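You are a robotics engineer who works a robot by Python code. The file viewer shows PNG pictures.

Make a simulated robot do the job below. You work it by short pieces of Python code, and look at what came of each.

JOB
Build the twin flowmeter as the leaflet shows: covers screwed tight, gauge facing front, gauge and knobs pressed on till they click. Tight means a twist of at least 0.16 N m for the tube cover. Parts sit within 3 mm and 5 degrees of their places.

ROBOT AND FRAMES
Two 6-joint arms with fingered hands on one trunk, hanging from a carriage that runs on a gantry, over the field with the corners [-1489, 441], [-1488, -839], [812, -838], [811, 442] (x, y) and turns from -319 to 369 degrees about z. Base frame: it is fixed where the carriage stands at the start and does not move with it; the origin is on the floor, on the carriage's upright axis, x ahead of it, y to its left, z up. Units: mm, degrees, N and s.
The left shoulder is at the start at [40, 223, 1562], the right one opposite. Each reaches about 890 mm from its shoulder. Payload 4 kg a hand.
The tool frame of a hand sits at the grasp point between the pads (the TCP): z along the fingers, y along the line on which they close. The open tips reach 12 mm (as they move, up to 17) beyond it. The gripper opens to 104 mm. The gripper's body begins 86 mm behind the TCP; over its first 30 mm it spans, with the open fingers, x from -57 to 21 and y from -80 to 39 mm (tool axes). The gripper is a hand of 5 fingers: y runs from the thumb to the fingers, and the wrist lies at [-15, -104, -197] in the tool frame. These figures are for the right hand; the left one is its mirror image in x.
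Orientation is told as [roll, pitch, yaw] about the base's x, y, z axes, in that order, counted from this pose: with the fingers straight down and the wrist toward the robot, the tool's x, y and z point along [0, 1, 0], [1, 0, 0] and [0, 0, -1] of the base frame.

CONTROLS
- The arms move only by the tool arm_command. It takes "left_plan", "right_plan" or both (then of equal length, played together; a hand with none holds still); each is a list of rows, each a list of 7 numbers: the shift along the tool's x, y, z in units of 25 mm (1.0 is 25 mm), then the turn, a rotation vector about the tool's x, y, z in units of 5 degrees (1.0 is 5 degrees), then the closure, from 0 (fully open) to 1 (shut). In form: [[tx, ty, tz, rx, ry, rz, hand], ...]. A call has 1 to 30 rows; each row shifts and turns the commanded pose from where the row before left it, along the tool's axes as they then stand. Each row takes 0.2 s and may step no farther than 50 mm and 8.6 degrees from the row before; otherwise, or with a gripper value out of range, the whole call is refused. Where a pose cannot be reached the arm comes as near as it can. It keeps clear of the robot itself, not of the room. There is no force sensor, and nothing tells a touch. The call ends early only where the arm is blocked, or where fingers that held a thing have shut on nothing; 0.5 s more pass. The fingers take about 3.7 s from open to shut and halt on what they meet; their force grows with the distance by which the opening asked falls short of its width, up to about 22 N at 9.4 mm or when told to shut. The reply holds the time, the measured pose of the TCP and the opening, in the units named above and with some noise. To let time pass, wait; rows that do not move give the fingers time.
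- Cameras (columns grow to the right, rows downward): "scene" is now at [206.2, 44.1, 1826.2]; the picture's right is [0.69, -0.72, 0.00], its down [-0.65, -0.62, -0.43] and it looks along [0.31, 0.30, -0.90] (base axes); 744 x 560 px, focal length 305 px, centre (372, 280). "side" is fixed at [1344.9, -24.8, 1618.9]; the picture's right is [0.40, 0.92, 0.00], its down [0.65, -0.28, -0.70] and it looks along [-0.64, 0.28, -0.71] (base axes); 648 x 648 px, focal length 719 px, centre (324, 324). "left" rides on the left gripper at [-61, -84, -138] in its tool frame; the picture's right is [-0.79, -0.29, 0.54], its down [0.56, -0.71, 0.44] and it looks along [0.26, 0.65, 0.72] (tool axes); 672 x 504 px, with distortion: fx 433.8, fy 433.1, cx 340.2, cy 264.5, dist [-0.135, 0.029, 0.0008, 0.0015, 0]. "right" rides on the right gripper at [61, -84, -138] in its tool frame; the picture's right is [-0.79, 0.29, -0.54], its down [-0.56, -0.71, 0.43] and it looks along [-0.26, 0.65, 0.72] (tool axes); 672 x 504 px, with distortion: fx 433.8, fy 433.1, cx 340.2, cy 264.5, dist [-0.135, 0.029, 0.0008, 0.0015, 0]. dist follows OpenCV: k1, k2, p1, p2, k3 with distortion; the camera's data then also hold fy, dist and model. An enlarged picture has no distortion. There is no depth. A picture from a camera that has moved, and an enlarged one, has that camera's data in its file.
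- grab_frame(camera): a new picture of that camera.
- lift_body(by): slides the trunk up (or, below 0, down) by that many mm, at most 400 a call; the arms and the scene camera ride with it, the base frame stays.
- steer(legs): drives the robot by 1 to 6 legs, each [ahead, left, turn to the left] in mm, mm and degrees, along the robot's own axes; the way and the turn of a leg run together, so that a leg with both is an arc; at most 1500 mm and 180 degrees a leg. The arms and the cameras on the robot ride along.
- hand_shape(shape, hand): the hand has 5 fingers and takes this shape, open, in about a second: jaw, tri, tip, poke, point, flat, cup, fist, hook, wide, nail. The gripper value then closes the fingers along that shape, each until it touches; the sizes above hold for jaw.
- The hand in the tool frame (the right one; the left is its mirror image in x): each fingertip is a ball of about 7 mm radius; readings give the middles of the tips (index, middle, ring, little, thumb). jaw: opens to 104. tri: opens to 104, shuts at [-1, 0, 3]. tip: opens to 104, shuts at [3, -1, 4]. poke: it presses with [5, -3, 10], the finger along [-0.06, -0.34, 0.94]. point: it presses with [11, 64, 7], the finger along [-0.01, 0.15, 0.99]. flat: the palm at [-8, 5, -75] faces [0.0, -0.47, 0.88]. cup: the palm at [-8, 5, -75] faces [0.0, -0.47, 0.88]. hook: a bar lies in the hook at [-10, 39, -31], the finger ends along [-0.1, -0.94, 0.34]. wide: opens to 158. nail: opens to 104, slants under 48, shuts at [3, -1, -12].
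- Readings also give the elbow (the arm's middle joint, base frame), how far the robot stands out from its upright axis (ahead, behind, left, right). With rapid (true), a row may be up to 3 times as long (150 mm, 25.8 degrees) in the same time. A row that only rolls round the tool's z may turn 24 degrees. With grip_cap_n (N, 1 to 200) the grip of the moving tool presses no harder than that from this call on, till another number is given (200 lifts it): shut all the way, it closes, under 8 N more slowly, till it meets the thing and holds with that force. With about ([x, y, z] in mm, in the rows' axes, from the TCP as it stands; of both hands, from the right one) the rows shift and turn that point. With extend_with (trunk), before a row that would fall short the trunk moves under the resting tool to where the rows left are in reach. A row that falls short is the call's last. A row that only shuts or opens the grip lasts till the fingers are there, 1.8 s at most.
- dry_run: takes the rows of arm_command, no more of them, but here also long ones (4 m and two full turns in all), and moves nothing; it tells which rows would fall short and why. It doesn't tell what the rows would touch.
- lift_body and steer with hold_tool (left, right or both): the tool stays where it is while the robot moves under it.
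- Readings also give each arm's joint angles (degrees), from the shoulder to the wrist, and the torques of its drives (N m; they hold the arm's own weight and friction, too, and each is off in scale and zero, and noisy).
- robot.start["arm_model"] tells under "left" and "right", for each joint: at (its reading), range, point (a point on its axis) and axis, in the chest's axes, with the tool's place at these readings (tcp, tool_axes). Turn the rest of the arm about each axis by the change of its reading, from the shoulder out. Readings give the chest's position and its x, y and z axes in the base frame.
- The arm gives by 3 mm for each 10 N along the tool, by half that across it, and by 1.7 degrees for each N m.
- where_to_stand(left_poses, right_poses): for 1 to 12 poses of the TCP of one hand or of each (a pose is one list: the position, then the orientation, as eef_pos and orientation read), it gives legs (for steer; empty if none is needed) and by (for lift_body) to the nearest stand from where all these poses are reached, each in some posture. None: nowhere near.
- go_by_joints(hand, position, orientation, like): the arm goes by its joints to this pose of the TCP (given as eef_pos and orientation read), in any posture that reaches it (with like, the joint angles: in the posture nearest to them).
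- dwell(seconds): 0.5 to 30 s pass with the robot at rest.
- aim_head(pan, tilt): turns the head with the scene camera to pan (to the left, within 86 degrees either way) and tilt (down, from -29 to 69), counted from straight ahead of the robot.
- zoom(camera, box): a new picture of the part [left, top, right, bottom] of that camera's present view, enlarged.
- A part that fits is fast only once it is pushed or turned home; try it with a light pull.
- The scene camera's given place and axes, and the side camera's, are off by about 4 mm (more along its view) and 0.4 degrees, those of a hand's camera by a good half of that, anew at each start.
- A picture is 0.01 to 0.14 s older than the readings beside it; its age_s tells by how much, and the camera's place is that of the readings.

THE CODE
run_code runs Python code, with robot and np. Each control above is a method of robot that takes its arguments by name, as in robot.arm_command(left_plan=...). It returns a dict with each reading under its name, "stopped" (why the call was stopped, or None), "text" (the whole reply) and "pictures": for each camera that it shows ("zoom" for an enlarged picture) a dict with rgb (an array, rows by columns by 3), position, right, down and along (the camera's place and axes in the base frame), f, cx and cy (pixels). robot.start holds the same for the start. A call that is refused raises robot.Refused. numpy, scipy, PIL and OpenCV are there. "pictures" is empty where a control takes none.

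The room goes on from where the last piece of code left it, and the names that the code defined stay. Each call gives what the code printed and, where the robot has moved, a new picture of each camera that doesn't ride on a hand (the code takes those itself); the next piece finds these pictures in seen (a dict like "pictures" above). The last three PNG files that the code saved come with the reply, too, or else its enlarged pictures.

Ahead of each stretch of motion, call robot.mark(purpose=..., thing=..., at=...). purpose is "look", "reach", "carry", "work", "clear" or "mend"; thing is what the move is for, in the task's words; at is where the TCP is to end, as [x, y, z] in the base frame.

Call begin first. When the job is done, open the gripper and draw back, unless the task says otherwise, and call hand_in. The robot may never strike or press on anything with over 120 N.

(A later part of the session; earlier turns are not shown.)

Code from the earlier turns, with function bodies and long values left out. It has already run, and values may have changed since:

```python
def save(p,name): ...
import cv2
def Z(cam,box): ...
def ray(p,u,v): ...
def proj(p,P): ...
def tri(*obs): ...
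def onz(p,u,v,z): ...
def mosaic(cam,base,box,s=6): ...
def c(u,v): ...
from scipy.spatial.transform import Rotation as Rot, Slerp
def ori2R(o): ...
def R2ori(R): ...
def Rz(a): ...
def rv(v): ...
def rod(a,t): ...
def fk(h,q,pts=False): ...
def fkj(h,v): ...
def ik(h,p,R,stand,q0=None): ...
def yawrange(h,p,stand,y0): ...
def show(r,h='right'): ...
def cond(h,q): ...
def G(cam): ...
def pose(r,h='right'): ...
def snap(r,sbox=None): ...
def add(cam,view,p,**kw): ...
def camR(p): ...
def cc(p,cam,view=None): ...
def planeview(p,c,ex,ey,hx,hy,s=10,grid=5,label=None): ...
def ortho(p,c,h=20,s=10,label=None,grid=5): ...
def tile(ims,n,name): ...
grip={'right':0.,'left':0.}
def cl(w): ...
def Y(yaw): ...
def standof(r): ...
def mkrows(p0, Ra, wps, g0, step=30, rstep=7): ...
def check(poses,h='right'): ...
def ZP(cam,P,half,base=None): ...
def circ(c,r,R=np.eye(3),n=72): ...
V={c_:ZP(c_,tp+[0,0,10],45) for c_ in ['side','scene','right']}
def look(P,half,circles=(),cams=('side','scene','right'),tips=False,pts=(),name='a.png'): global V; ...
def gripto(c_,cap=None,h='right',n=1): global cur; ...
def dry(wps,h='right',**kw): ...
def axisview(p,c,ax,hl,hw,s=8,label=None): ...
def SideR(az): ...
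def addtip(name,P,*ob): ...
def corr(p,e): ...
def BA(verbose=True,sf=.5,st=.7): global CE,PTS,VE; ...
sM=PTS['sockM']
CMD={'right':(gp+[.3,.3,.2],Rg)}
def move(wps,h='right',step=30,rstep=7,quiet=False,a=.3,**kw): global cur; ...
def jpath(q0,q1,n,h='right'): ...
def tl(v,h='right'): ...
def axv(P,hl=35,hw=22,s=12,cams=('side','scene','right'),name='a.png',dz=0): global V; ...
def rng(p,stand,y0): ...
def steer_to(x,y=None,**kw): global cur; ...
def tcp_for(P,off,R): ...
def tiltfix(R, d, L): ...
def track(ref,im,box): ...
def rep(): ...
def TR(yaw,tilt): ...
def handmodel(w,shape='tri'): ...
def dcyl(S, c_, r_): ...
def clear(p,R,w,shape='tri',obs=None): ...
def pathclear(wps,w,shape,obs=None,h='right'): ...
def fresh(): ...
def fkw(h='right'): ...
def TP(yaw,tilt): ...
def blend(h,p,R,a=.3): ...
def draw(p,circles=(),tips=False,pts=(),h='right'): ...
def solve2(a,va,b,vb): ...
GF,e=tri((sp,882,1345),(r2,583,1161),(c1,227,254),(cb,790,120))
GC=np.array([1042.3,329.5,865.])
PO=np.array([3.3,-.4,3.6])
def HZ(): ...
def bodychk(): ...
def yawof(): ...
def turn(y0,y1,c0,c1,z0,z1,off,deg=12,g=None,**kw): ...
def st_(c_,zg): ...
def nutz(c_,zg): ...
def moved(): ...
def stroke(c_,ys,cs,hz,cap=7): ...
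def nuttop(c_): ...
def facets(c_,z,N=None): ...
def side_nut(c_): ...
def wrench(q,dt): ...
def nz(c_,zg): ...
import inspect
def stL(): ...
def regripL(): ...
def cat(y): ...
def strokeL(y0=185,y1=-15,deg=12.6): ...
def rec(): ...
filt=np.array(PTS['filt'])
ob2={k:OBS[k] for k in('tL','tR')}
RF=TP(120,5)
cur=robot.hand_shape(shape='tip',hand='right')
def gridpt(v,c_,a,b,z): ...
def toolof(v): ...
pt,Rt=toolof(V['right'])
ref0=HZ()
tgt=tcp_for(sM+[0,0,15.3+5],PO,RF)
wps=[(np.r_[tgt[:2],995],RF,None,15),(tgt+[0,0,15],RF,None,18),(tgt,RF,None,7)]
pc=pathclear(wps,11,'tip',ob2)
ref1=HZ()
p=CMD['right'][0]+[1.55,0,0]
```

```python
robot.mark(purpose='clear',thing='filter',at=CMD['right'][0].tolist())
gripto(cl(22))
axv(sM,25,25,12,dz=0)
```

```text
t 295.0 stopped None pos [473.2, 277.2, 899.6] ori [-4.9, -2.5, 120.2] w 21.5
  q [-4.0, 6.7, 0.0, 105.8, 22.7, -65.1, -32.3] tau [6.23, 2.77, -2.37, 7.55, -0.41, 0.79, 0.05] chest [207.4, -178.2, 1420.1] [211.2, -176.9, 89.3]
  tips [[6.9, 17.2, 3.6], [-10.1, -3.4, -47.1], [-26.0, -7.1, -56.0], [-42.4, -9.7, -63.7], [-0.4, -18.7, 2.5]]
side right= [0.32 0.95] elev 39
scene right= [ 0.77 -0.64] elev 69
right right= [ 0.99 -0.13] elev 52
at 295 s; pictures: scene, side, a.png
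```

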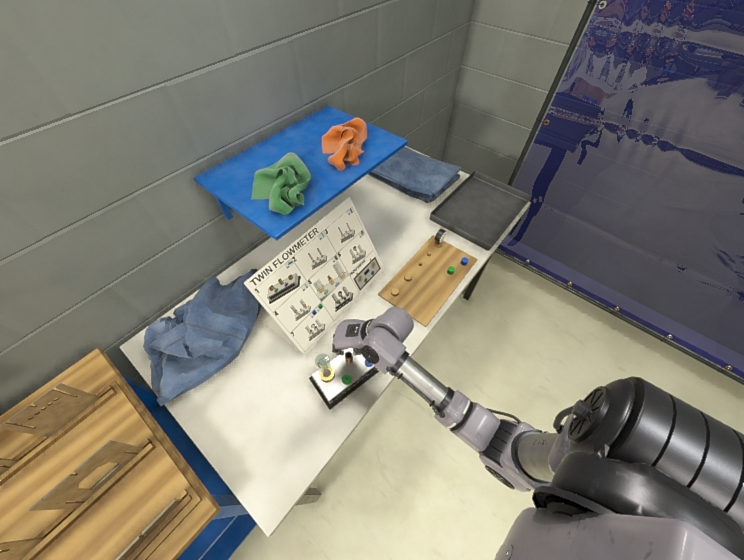

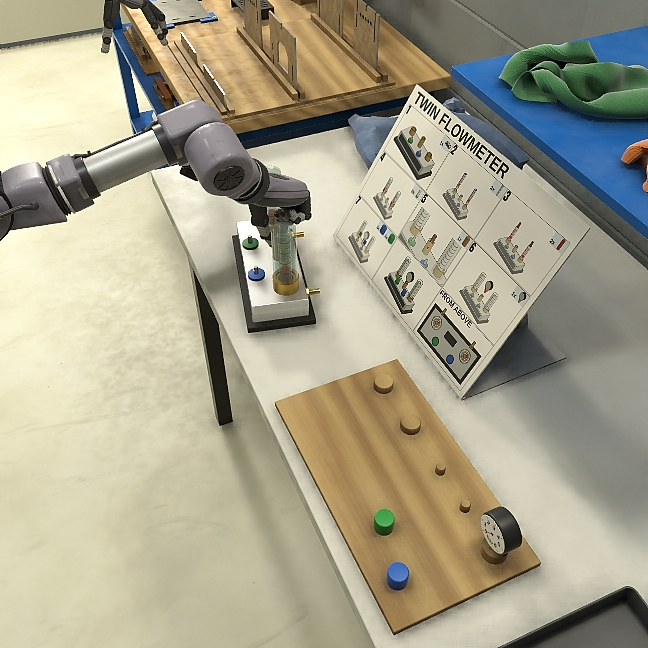

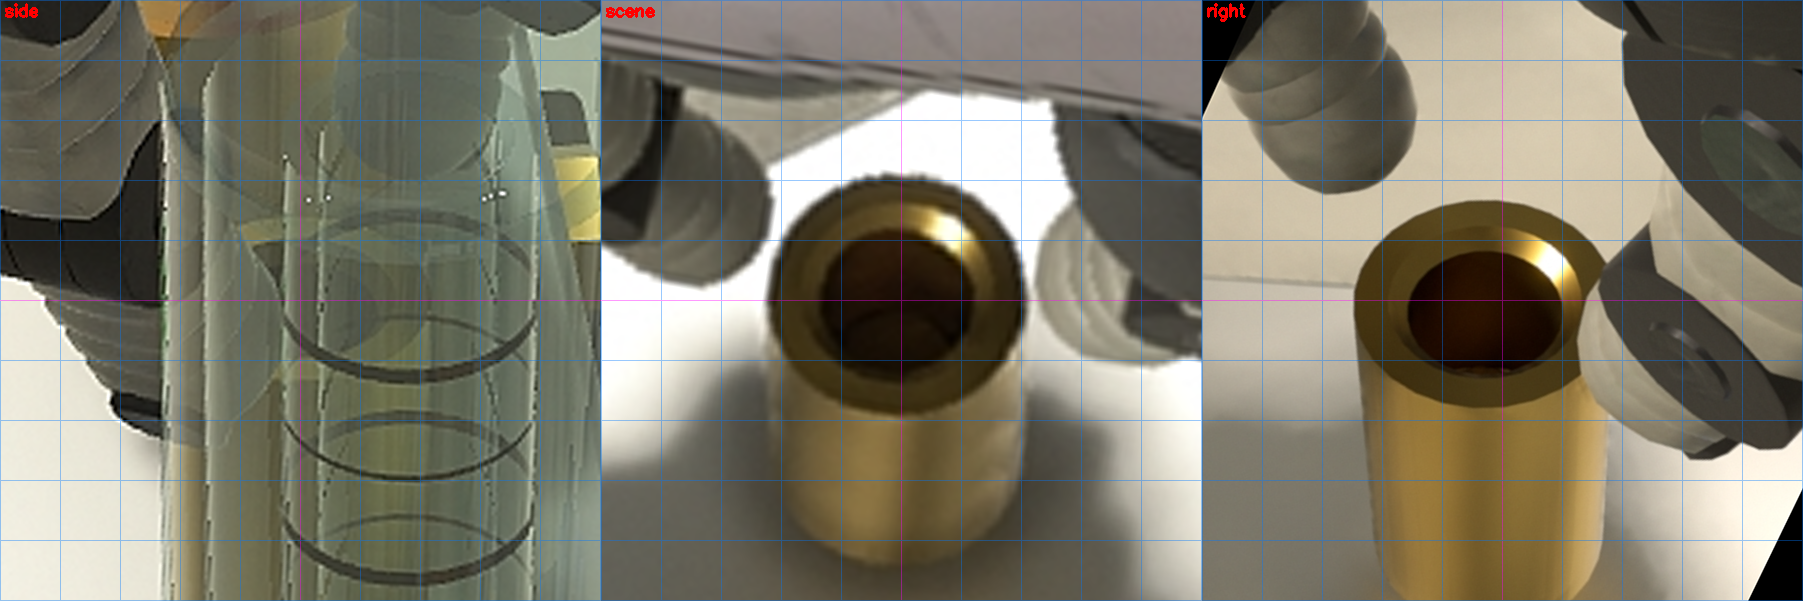

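```python
print(GF,GC)
for ti in (0,6,12):
    for up in (0,6):
        R=TR(77.6,ti);p=tcp_for(np.r_[sM[:2],927+up],[-1,0,3.5],R);R0=TR(91,ti);p0=tcp_for(np.array(GC)+[0,0,up],[-1,0,3.5],R0)
        c2={k:min(clear(p+[0,0,dz],R,w,'tri',ob2)[k] for dz in range(-6,60,6) for w in (24,45)) for k in ob2}
        o=[]
        for sx in (480,520,560):
            qa,ea,ma=ik('right',p0,R0,(sx,-178,89.6,1420));o.append((np.round(qa).tolist(),round(ea,1),round(cond('right',qa))))
        print(ti,up,c2,o)
        o=[]
        for sx in (120,150,180):
            for dz in (0,90):
                qb,eb,mb=ik('right',p+[0,0,dz],R,(sx,-178,89.6,1420));o.append((round(qb[1]),round(qb[3]),round(eb,1),round(mb),round(cond('right',qb))))
        print('    ',o)
```

```text
[1042.3  316.8  864.3] [1042.3  329.5  865. ]
0 0 {'tL': 42, 'tR': 4} [([15.0, 35.0, 0.0, 61.0, 48.0, -46.0, -24.0], 0.0, 59), ([11.0, 32.0, 0.0, 70.0, 41.0, -47.0, -16.0], 0.0, 68), ([8.0, 28.0, 0.0, 76.0, 34.0, -49.0, -11.0], 0.0, 76)]
     [(11, 107, 0.0, 34, 94), (14, 120, 0.0, 24, 74), (5, 108, 0.0, 28, 95), (6, 121, 0.0, 23, 77), (-2, 108, 0.0, 21, 94), (-2, 120, 0.0, 21, 80)]
0 6 {'tL': 2, 'tR': 8} [([43.0, 30.0, 0.0, 29.0, 50.0, -105.0, -130.0], 114.8, 13), ([42.0, 29.0, 0.0, 31.0, 51.0, -102.0, -125.0], 79.3, 16), ([41.0, 27.0, 0.0, 33.0, 52.0, -98.0, -121.0], 47.0, 19)]
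     [(28, 90, 0.0, 22, 90), (36, 102, 0.0, 17, 79), (24, 93, 0.0, 21, 95), (31, 105, 0.0, 15, 82), (20, 96, 0.0, 19, 98), (26, 108, 0.0, 12, 83)]
6 0 {'tL': 11, 'tR': 35} [([47.0, 20.0, 0.0, 22.0, 2.0, -106.0, 146.0], 99.2, 16), ([47.0, 17.0, 0.0, 23.0, 3.0, -107.0, 151.0], 80.5, 17), ([57.0, 15.0, 0.0, 2.0, 0.0, -96.0, 155.0], 65.0, 13)]
     [(10, 59, 78.2, 0, 71), (13, 79, 187.6, 0, 90), (7, 62, 85.3, 0, 77), (10, 82, 195.9, 0, 95), (3, 64, 89.6, 0, 82), (7, 84, 201.9, 0, 99)]
6 6 {'tL': 9, 'tR': 0} [([38.0, 17.0, 0.0, 27.0, -28.0, -69.0, 82.0], 0.0, 35), ([34.0, 13.0, 0.0, 37.0, -29.0, -76.0, 82.0], 0.0, 53), ([31.0, 10.0, 0.0, 43.0, -31.0, -80.0, 83.0], 0.0, 64)]
     [(-3, 72, 0.0, 7, 108), (-3, 84, 21.5, 0, 121), (-7, 72, 0.0, 7, 107), (-8, 83, 21.6, 0, 118), (-11, 71, 0.0, 6, 105), (-12, 82, 20.8, 0, 114)]
12 0 {'tL': 15, 'tR': 28} [([8.0, 27.0, 0.0, 69.0, 12.0, -38.0, -15.0], 0.0, 69), ([6.0, 23.0, 0.0, 74.0, 5.0, -41.0, -11.0], 0.0, 74), ([5.0, 18.0, 0.0, 78.0, -1.0, -44.0, -8.0], 0.0, 77)]
     [(-3, 100, 0.0, 20, 89), (-4, 114, 0.0, 19, 90), (-8, 100, 0.0, 15, 87), (-11, 113, 0.0, 12, 90), (-13, 99, 0.0, 10, 84), (-17, 112, 0.0, 6, 88)]
12 6 {'tL': 6, 'tR': 10} [([37.0, 38.0, 0.0, 24.0, 82.0, -86.0, -159.0], 63.1, 4), ([32.0, 37.0, 0.0, 33.0, 83.0, -80.0, -154.0], 11.0, 17), ([23.0, 36.0, 0.0, 48.0, 85.0, -77.0, -145.0], 0.0, 39)]
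     [(36, 108, 0.0, 36, 69), (50, 121, 0.0, 23, 58), (30, 111, 0.0, 33, 73), (41, 124, 0.0, 20, 62), (24, 113, 0.0, 31, 76), (32, 126, 0.0, 18, 64)]
at 295 s; pictures: none, as the robot has not moved
```

```python
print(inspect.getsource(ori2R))
R0=np.array([[0,1,0],[1,0,0],[0,0,-1.]]).T
print(np.round(TP(120,5)-RF,4),np.round(pose(cur,'right')[1]-RF,2))
import types,dis
used=set()
def gl(co):
    for i_ in dis.get_instructions(co):
        if i_.opname=='LOAD_GLOBAL':used.add(i_.argval)
    for k_ in co.co_consts:
        if isinstance(k_,types.CodeType):gl(k_)
for n_,f_ in list(globals().items()):
    if isinstance(f_,types.FunctionType) and f_.__globals__ is globals():gl(f_.__code__)
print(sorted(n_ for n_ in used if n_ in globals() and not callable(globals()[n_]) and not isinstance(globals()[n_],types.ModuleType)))
def _t():
  for ti in (0,6,12):
    for up in (0,6):
        R=TR(77.6,ti);p=tcp_for(np.r_[sM[:2],927+up],[-1,0,3.5],R);Rp=TR(91,ti);p0=tcp_for(np.array(GC)+[0,0,up],[-1,0,3.5],Rp)
        c2={k:min(clear(p+[0,0,dz],R,w,'tri',ob2)[k] for dz in range(-6,60,6) for w in (24,45)) for k in ob2}
        o=[]
        for sx in (480,520,560):
            qa,ea,ma=ik('right',p0,Rp,(sx,-178,89.6,1420));o.append((np.round(qa).tolist(),round(ea,1),round(cond('right',qa))))
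        print(ti,up,c2,o)
        o=[]
        for sx in (120,150,180):
            for dz in (0,90):
                qb,eb,mb=ik('right',p+[0,0,dz],R,(sx,-178,89.6,1420));o.append((round(qb[1]),round(qb[3]),round(eb,1),round(mb),round(cond('right',qb))))
        print('    ',o)
_t()
```

```text
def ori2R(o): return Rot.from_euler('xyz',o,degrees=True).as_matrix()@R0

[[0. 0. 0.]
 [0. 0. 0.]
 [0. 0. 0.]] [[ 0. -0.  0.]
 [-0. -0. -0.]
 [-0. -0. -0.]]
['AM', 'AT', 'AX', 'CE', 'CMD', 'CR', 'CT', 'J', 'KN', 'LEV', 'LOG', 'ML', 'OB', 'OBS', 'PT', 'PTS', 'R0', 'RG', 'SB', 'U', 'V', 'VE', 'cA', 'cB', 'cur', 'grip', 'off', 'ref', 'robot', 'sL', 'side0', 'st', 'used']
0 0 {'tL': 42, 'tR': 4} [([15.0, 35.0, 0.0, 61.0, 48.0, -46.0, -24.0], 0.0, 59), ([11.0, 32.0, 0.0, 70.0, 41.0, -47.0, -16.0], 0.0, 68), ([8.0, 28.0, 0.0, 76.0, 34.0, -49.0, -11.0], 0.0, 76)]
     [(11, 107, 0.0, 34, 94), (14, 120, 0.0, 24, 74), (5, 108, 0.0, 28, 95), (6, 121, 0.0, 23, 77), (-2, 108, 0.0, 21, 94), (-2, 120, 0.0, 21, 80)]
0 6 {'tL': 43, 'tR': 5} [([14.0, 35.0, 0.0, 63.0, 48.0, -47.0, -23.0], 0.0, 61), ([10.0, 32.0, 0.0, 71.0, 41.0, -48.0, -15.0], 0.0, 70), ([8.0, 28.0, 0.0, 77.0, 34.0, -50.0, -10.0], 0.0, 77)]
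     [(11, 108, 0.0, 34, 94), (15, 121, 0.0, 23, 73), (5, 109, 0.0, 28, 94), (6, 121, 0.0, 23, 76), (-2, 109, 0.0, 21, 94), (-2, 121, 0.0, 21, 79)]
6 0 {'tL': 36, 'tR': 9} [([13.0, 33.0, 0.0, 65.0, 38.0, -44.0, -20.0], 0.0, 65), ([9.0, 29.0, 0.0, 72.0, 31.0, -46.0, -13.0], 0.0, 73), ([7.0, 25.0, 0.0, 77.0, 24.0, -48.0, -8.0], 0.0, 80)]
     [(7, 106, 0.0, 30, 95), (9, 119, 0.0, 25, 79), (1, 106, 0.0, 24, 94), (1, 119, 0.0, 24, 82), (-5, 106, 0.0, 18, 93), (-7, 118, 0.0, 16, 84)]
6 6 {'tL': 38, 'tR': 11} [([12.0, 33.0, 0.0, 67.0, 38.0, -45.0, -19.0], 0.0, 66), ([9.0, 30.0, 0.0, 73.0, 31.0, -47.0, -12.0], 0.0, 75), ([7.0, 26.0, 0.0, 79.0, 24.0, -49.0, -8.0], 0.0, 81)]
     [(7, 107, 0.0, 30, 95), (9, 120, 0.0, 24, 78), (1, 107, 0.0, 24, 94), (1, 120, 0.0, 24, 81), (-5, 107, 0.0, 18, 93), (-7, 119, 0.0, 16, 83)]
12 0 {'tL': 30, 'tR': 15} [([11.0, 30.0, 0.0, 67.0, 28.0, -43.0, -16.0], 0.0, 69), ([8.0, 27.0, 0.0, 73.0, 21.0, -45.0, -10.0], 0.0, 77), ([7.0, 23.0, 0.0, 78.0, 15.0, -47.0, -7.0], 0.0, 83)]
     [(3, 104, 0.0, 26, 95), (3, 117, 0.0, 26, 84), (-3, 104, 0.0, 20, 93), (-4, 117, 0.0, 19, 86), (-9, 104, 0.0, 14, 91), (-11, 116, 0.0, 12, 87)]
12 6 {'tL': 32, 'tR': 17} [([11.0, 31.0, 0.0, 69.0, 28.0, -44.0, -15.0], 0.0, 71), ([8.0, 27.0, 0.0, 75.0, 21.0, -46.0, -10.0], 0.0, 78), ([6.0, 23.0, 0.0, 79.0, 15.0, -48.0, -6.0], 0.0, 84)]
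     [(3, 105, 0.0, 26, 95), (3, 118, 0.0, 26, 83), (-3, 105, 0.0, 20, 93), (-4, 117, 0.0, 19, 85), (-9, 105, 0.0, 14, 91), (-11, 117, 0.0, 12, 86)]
at 295 s; pictures: none, as the robot has not moved
```

```python
RGa=TR(91,10);GO=np.array([-1,-.5,3.5]);GC=np.array(GC);GF=np.array(GF)
gp=tcp_for(GC+[0,0,3],GO,RGa)
p=CMD['right'][0].copy()
robot.mark(purpose='clear',thing='filter',at=[720,320,1005])
wps=[(p+[0,0,12],None,cl(26),12),(p+[0,0,88],None,cl(26),26),([505,283,1010],TP(114,6),0.,30),([620,305,1012],RGa,0.,36),([gp[0]-315,gp[1]-3,985],RGa,0.,36)]
pc=pathclear(wps,40,'tip',ob2);print(pc);assert min(pc.values())>8
move(wps)
cur=robot.hand_shape(shape='tri',hand='right');grip['right']=0.
robot.mark(purpose='reach',thing='gauge',at=gp.tolist())
steer_to(522)
move([(gp+[0,0,60],RGa,cl(46),10),(gp+[0,0,32],RGa,cl(46),7)],grip_cap_n=12)
axv(GC,40,28,10)
look(GC+[0,0,10],55,tips=True,name='b.png')
```

```text
{'tL': 18, 'tR': 15}
t 298.3 stopped None pos [724.0, 326.4, 985.6] ori [-9.9, 0.3, 91.1] w 97.0
  q [5.3, 37.1, 0.0, 94.4, 27.8, -62.0, -0.6] tau [7.35, 12.06, -2.06, 6.58, -0.88, 1.04, 0.07] chest [207.4, -178.2, 1420.1] [211.2, -176.9, 89.3]
  tips [[11.5, 57.7, 2.9], [-10.1, -3.4, -47.1], [-26.0, -7.1, -56.0], [-42.2, -9.5, -61.6], [0.9, -60.3, 0.9]]
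  err [-1.7  -0.57  0.6 ] margin [23. 75.] rows 14
t 301.6 stopped None pos [1037.9, 328.7, 986.4] ori [-10.0, 0.2, 91.2] w 95.9
  q [5.3, 37.0, 0.0, 94.4, 27.6, -62.0, -0.5] tau [7.47, 12.32, -2.92, 6.66, -0.72, 0.93, -0.02] chest [521.9, -178.7, 1419.1] [522.9, -178.3, 89.2]
  tips [[11.5, 57.7, 2.9], [-10.6, 58.8, 4.1], [-26.0, -7.1, -56.0], [-42.2, -9.5, -61.6], [1.0, -60.3, 0.8]]
t 304.9 stopped None pos [1040.5, 330.1, 904.2] ori [-10.0, 0.2, 91.2] w 46.1
  q [6.9, 30.0, 0.0, 80.7, 24.3, -51.2, -7.6] tau [7.52, 10.55, -2.48, 6.95, -0.78, 1.01, 0.07] chest [522.2, -178.8, 1419.1] [523.4, -178.3, 89.2]
  tips [[6.7, 30.4, 4.1], [-10.2, 30.2, 4.1], [-26.0, -6.5, -55.6], [-42.2, -9.5, -61.6], [-0.3, -31.1, 2.6]]
  err [-0.2   0.13  0.93] margin [51. 84.] rows 10
side right= [0.77 0.64] elev 59
scene right= [ 0.55 -0.84] elev 57
right right= [ 0.7  -0.71] elev 54
at 305 s; pictures: scene, side, a.png, b.png
```

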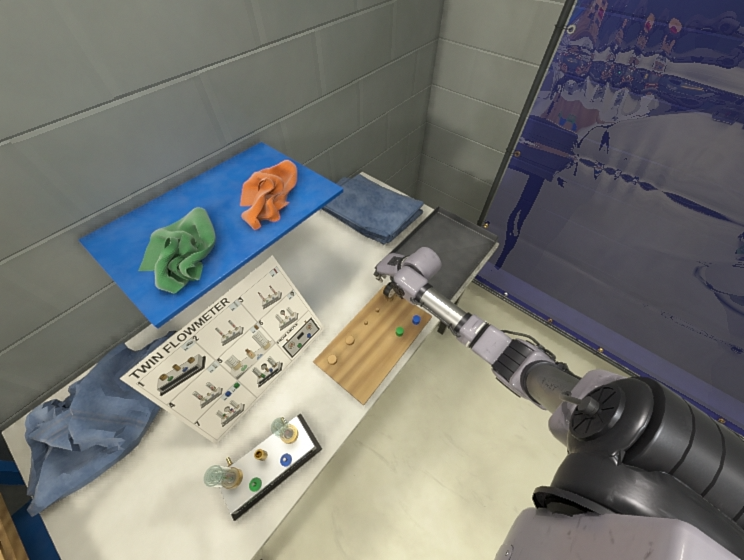

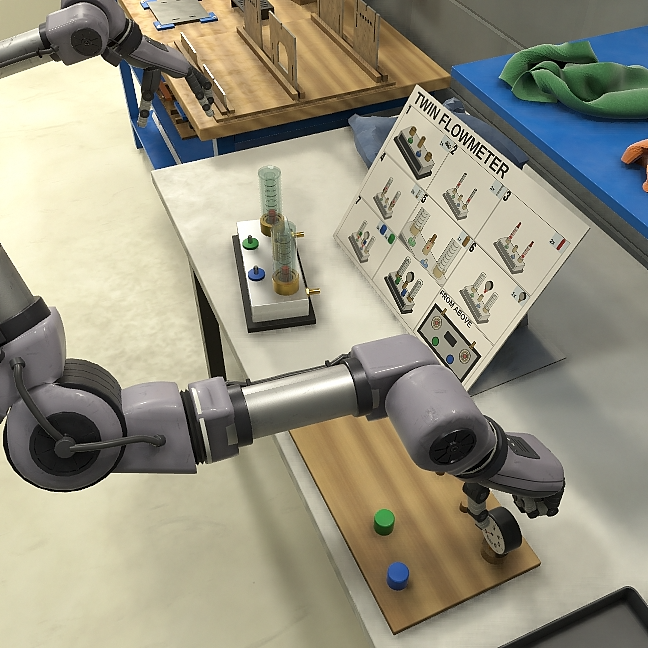

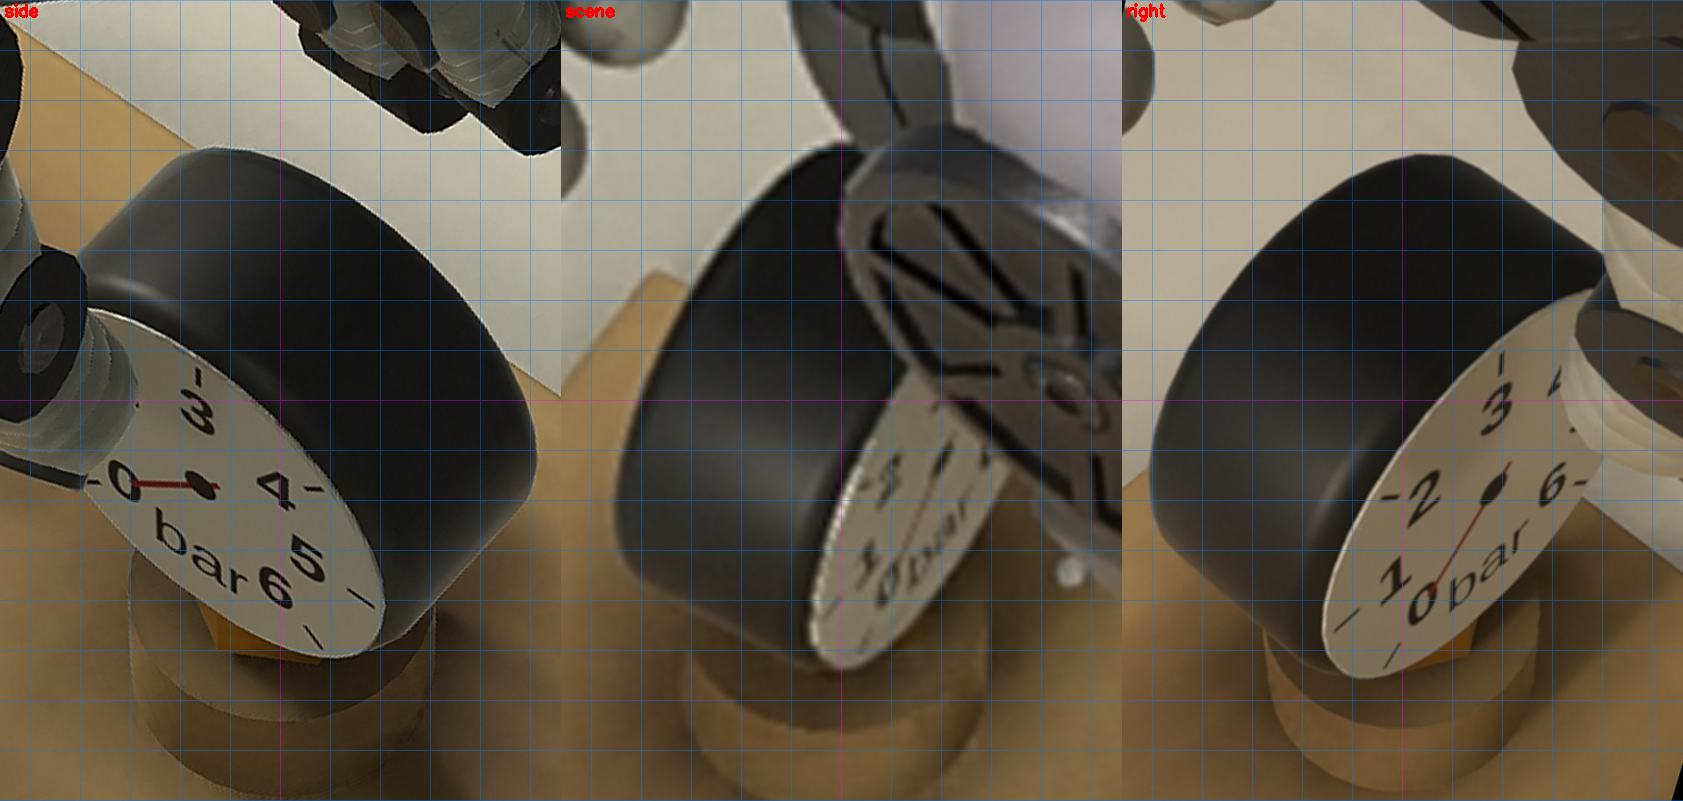

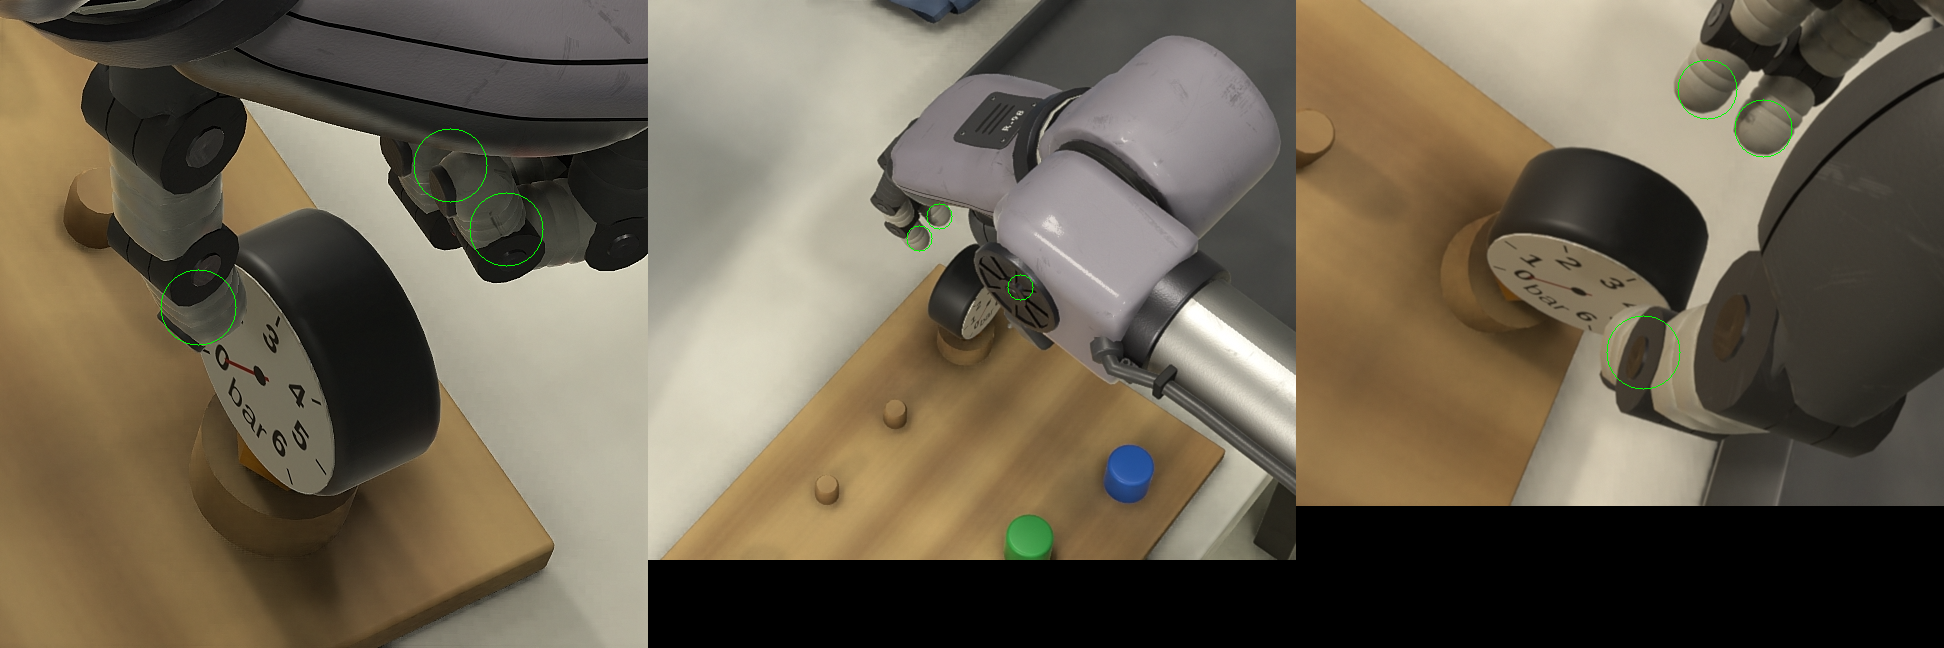

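```python
from scipy.optimize import least_squares
def dialpts(x,r,t):
    Q=Rot.from_euler('xz',[x[4],x[3]],degrees=True).as_matrix()
    return np.array(x[:3])+(np.stack(np.broadcast_arrays(r*np.cos(t),0*t,r*np.sin(t)),-1))@Q.T
def fitdial(views,x0,r=None,win=2.5,name=None):
    x=np.r_[x0,23.5 if r is None else r].astype(float);t=np.radians(np.arange(0,360,3.))
    for it in range(3):
        obs=[]
        for v in views:
            g=cv2.GaussianBlur(v['rgb'].astype(np.float32).mean(2),(0,0),.8);uv=proj(v,dialpts(x,x[5],t));tg=np.roll(uv,-1,0)-np.roll(uv,1,0);n=np.c_[tg[:,1],-tg[:,0]];n/=np.linalg.norm(n,axis=1)[:,None]
            n*=np.sign(((uv-uv.mean(0))*n).sum(1))[:,None];k=v['f']/((x[:3]-v['position'])@v['along']);s=np.linspace(-1,1,81)*(win if it==0 else 1.)*k
            q=(uv[:,None]+s[None,:,None]*n[:,None]).astype(np.float32);pr=cv2.remap(g,q[...,0],q[...,1],cv2.INTER_CUBIC);d=-np.gradient(pr,axis=1)/(s[1]-s[0]);i=d.argmax(1)
            ok=(d.max(1)>14)&(i>2)&(i<78);obs.append((v,ok,uv+s[i][:,None]*n,n,k))
        def res(y):
            o=[(((proj(v,dialpts(y,y[5],t))-e)*n).sum(1)/k-(n@y[6+2*j:8+2*j]))[ok] for j,(v,ok,e,n,k) in enumerate(obs)]
            return np.r_[np.concatenate(o),y[6:]*.1,0 if r is None else (y[5]-r)*10]
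        so=least_squares(res,np.r_[x[:6],np.zeros(2*len(views))],loss='cauchy',f_scale=.12);x=so.x[:6]
    print('dial',np.round(x,2),'n',[int(o[1].sum()) for o in obs],'med res',round(float(np.median(abs(so.fun))),3),'shifts',np.round(so.x[6:],1))
    if name:
        ims=[]
        for v in views:
            im=v['rgb'].copy()
            for u_ in proj(v,dialpts(x,x[5],t)):cv2.circle(im,tuple(int(round(a)) for a in u_),1,(255,0,0),-1)
            ims.append(im[:,:648])
        tile(ims,3,name)
    return x
vs=[ZP(k,GC,36) for k in ('side','right')]
xd=fitdial(vs,[*GF,1,0],name='a.png');RD=xd[5]
fitdial(vs[:1],xd[:5],RD);fitdial(vs[1:],xd[:5],RD)
print(toolof(vs[1])[0],CMD['right'][0])
```

```text
dial [1041.17  318.69  863.27    0.9    -0.86   23.15] n [49, 89] med res 0.043 shifts [ 0.2 -1.   0.5 -2. ]
dial [1044.54  314.76  870.2     1.02   -0.77   23.15] n [92] med res 0.044 shifts [-0. -0.]
dial [1041.95  317.05  862.6     0.69   -1.19   23.15] n [88] med res 0.037 shifts [-0.  0.]
[1039.25  329.03  903.22] [1040.4   329.8   903.36]
at 305 s; pictures: a.png
```

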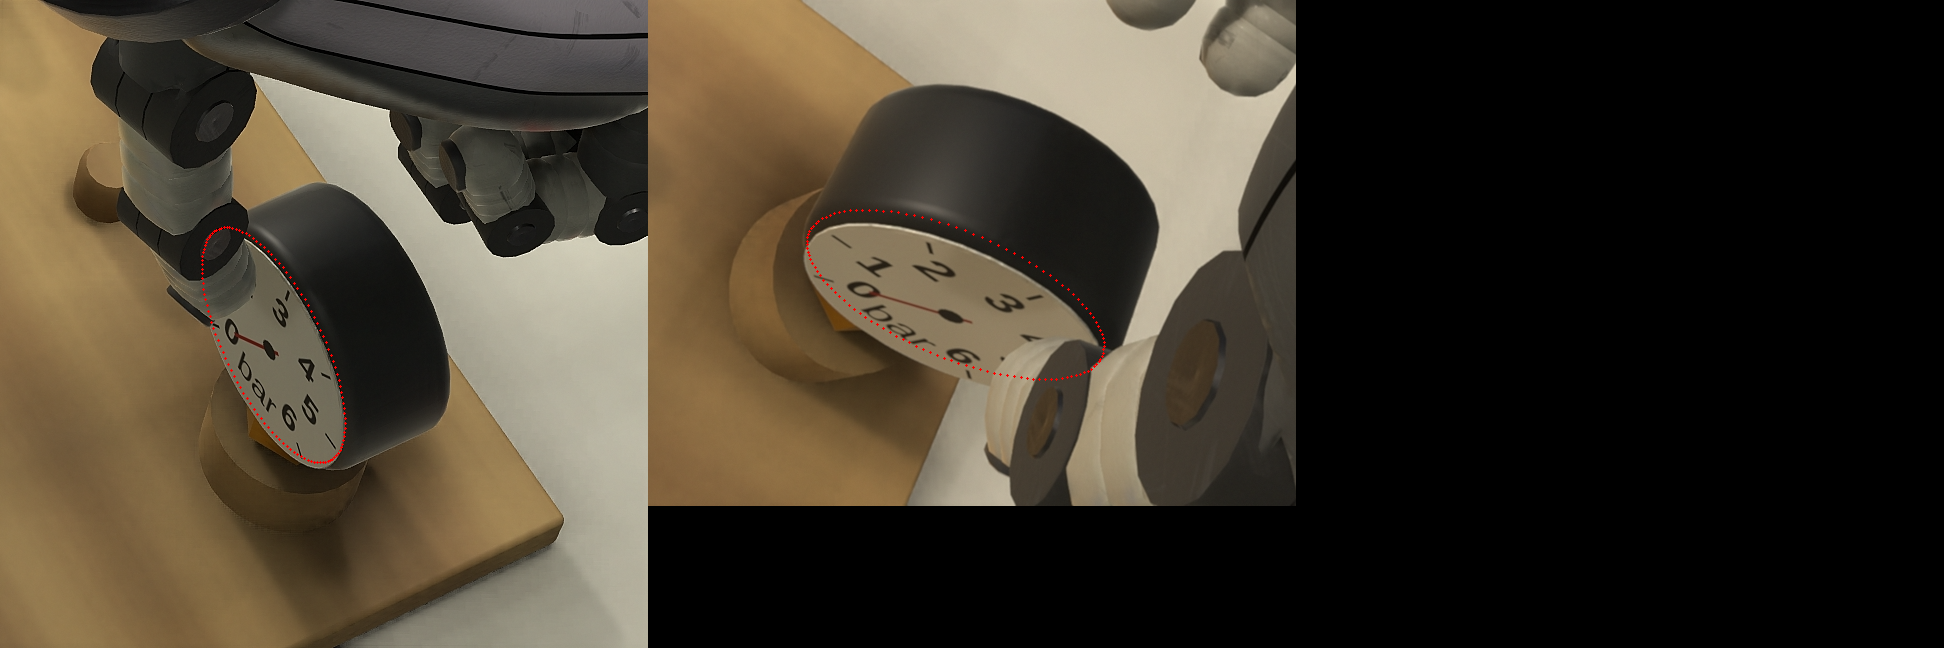

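```python
RD=23.0
p=CMD['right'][0]+[.65,.7,-33.2]
move([(p+[0,0,16],RGa,cl(42),9),(p,RGa,cl(35),8)],a=0)
gripto(cl(14),12,n=2)
vs=[ZP(k,GC,36) for k in ('side','right')]
fitdial(vs[:1],[*GF,1,-1],RD);xh=fitdial(vs[1:],[*GF,1,-1],RD)
print(toolof(vs[1])[0],CMD['right'][0])
axv(GC,40,28,10,dz=-10);ref0=HZ()
```

```text
t 305.9 stopped None pos [1040.3, 332.2, 872.1] ori [-10.0, 0.2, 91.2] w 34.4
  q [8.7, 27.4, 0.0, 73.7, 23.9, -46.3, -11.0] tau [7.58, 11.14, -2.74, 7.12, -0.66, 0.93, -0.09] chest [522.1, -178.7, 1419.1] [523.4, -178.3, 89.2]
  tips [[7.8, 23.6, 3.2], [-9.9, 25.1, 4.0], [-25.9, -6.8, -55.9], [-42.2, -9.5, -61.6], [-0.2, -25.0, 3.0]]
  err [-0.75  1.7   1.94] margin [50. 77.] rows 4
t 307.4 stopped None pos [1041.1, 331.8, 870.2] ori [-10.0, 0.2, 91.2] w 20.7
  q [8.7, 27.5, 0.0, 73.7, 23.9, -46.3, -10.9] tau [8.47, 9.86, -2.83, 6.92, -0.74, 0.98, -0.04] chest [522.2, -178.8, 1419.1] [523.4, -178.3, 89.2]
  tips [[6.7, 17.4, 4.2], [-9.5, 16.5, 4.1], [-26.4, -7.9, -61.5], [-42.5, -10.0, -67.1], [0.3, -16.9, 2.2]]
dial [1044.64  315.56  871.34    0.22   -2.79   23.  ] n [85] med res 0.047 shifts [ 0. -0.]
dial [1042.23  318.75  863.67   -0.15   -3.13   23.  ] n [67] med res 0.043 shifts [0. 0.]
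[1040.03  330.93  870.34] [1041.05  330.5   870.16]
side right= [0.77 0.64] elev 59
scene right= [ 0.55 -0.84] elev 57
right right= [ 0.7  -0.71] elev 50
at 307 s; pictures: scene, side, a.png
```

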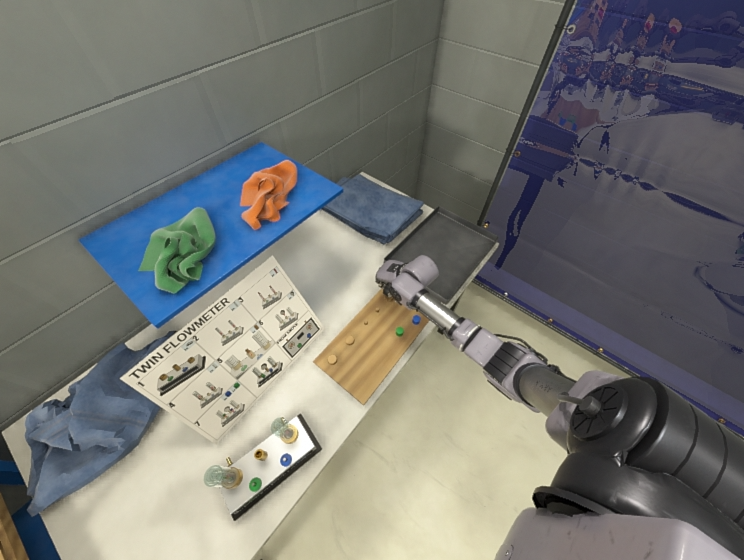

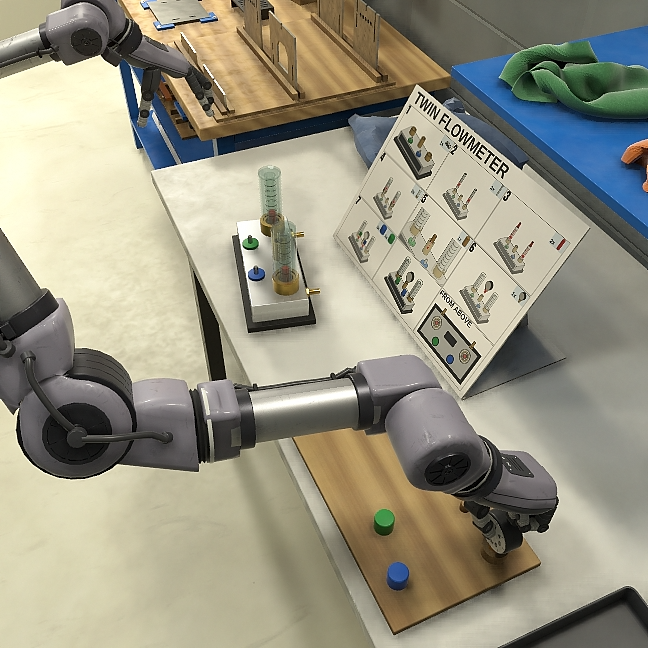

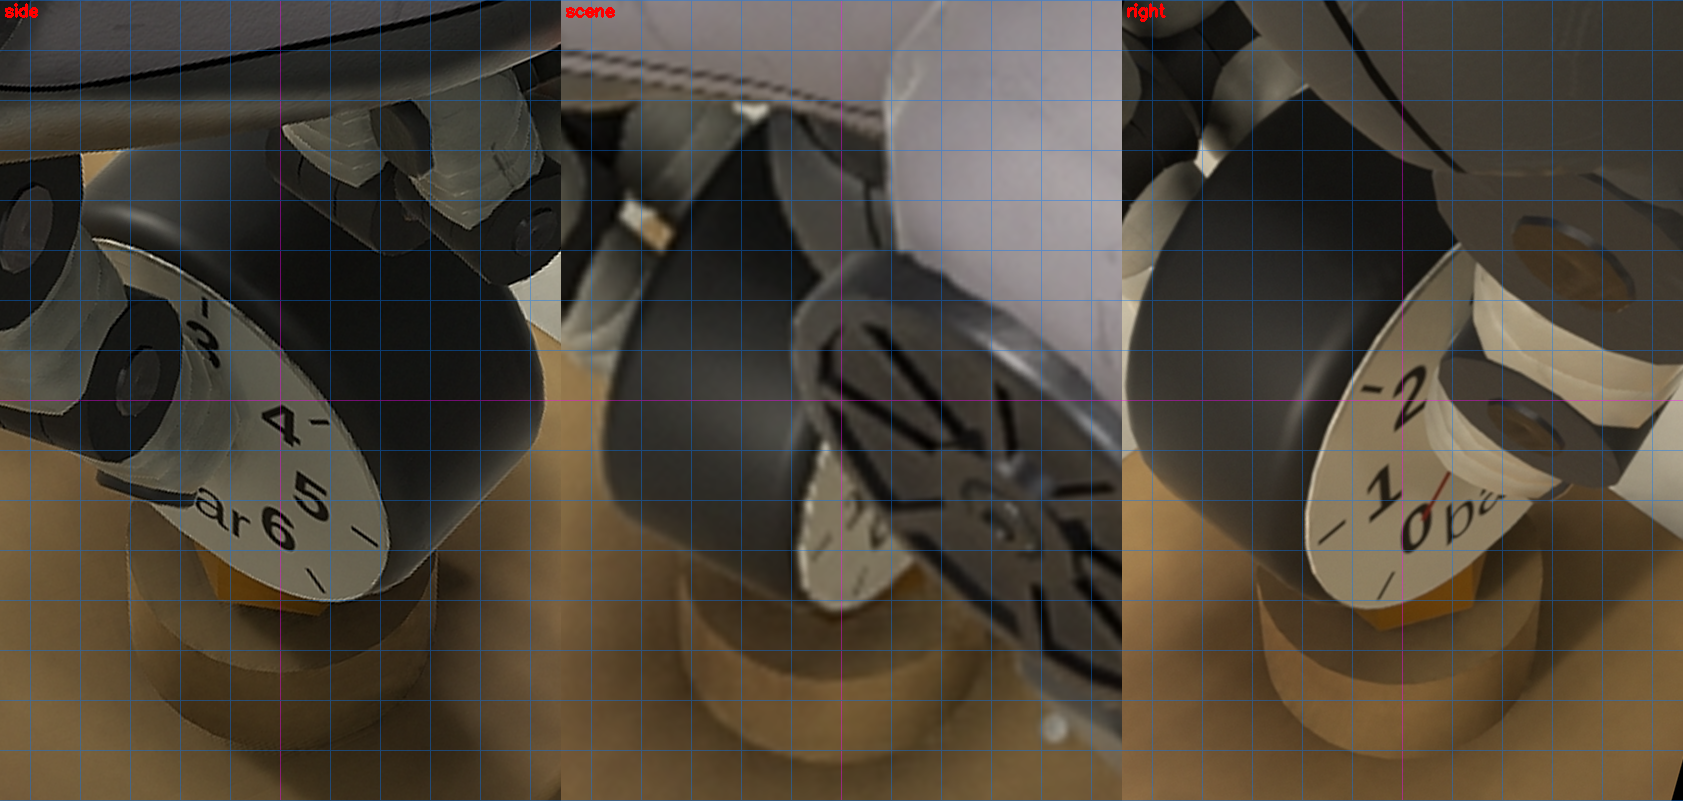

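```python
p=CMD['right'][0].copy()
robot.mark(purpose='carry',thing='gauge',at=[467,276,933])
move([(p+[0,0,18],RGa,None,5),(p+[0,0,50],RGa,None,16)])
Gc=GC+[0,1.5,50]
vs=[ZP(k,Gc,36) for k in ('side','right')]
fitdial(vs[:1],[*(GF+[0,1.5,50]),0,-3],RD);xh=fitdial(vs[1:],[*(GF+[0,1.5,50]),0,-3],RD)
print(toolof(vs[1])[0],CMD['right'][0])
axv(Gc,40,28,10,dz=-35);ref1=HZ();tile([ref0['rgb'],ref1['rgb']],2,'b.png')
```

```text
t 309.1 stopped None pos [1040.4, 331.8, 919.7] ori [-10.0, 0.2, 91.2] w 20.7
  q [6.5, 31.3, 0.0, 83.6, 24.8, -53.4, -6.3] tau [8.08, 11.68, -2.14, 6.84, -0.73, 0.93, -0.02] chest [522.2, -178.8, 1419.1] [523.4, -178.2, 89.2]
  tips [[6.7, 17.4, 4.2], [-9.5, 16.5, 4.1], [-27.5, -4.1, -66.0], [-43.3, -6.6, -70.7], [0.3, -16.9, 2.2]]
  err [-0.65  1.3  -0.46] margin [51. 78.] rows 6
dial [1035.92  325.78  897.58   -0.5    -3.86   23.  ] n [84] med res 0.064 shifts [-0.  0.]
dial [1041.39  317.16  914.85   -0.64   -3.03   23.  ] n [55] med res 0.039 shifts [-0.  0.]
[1039.87  330.4   919.71] [1040.75  330.62  920.02]
side right= [0.77 0.64] elev 58
scene right= [ 0.55 -0.84] elev 56
right right= [ 0.71 -0.71] elev 54
at 309 s; pictures: scene, side, a.png, b.png
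```

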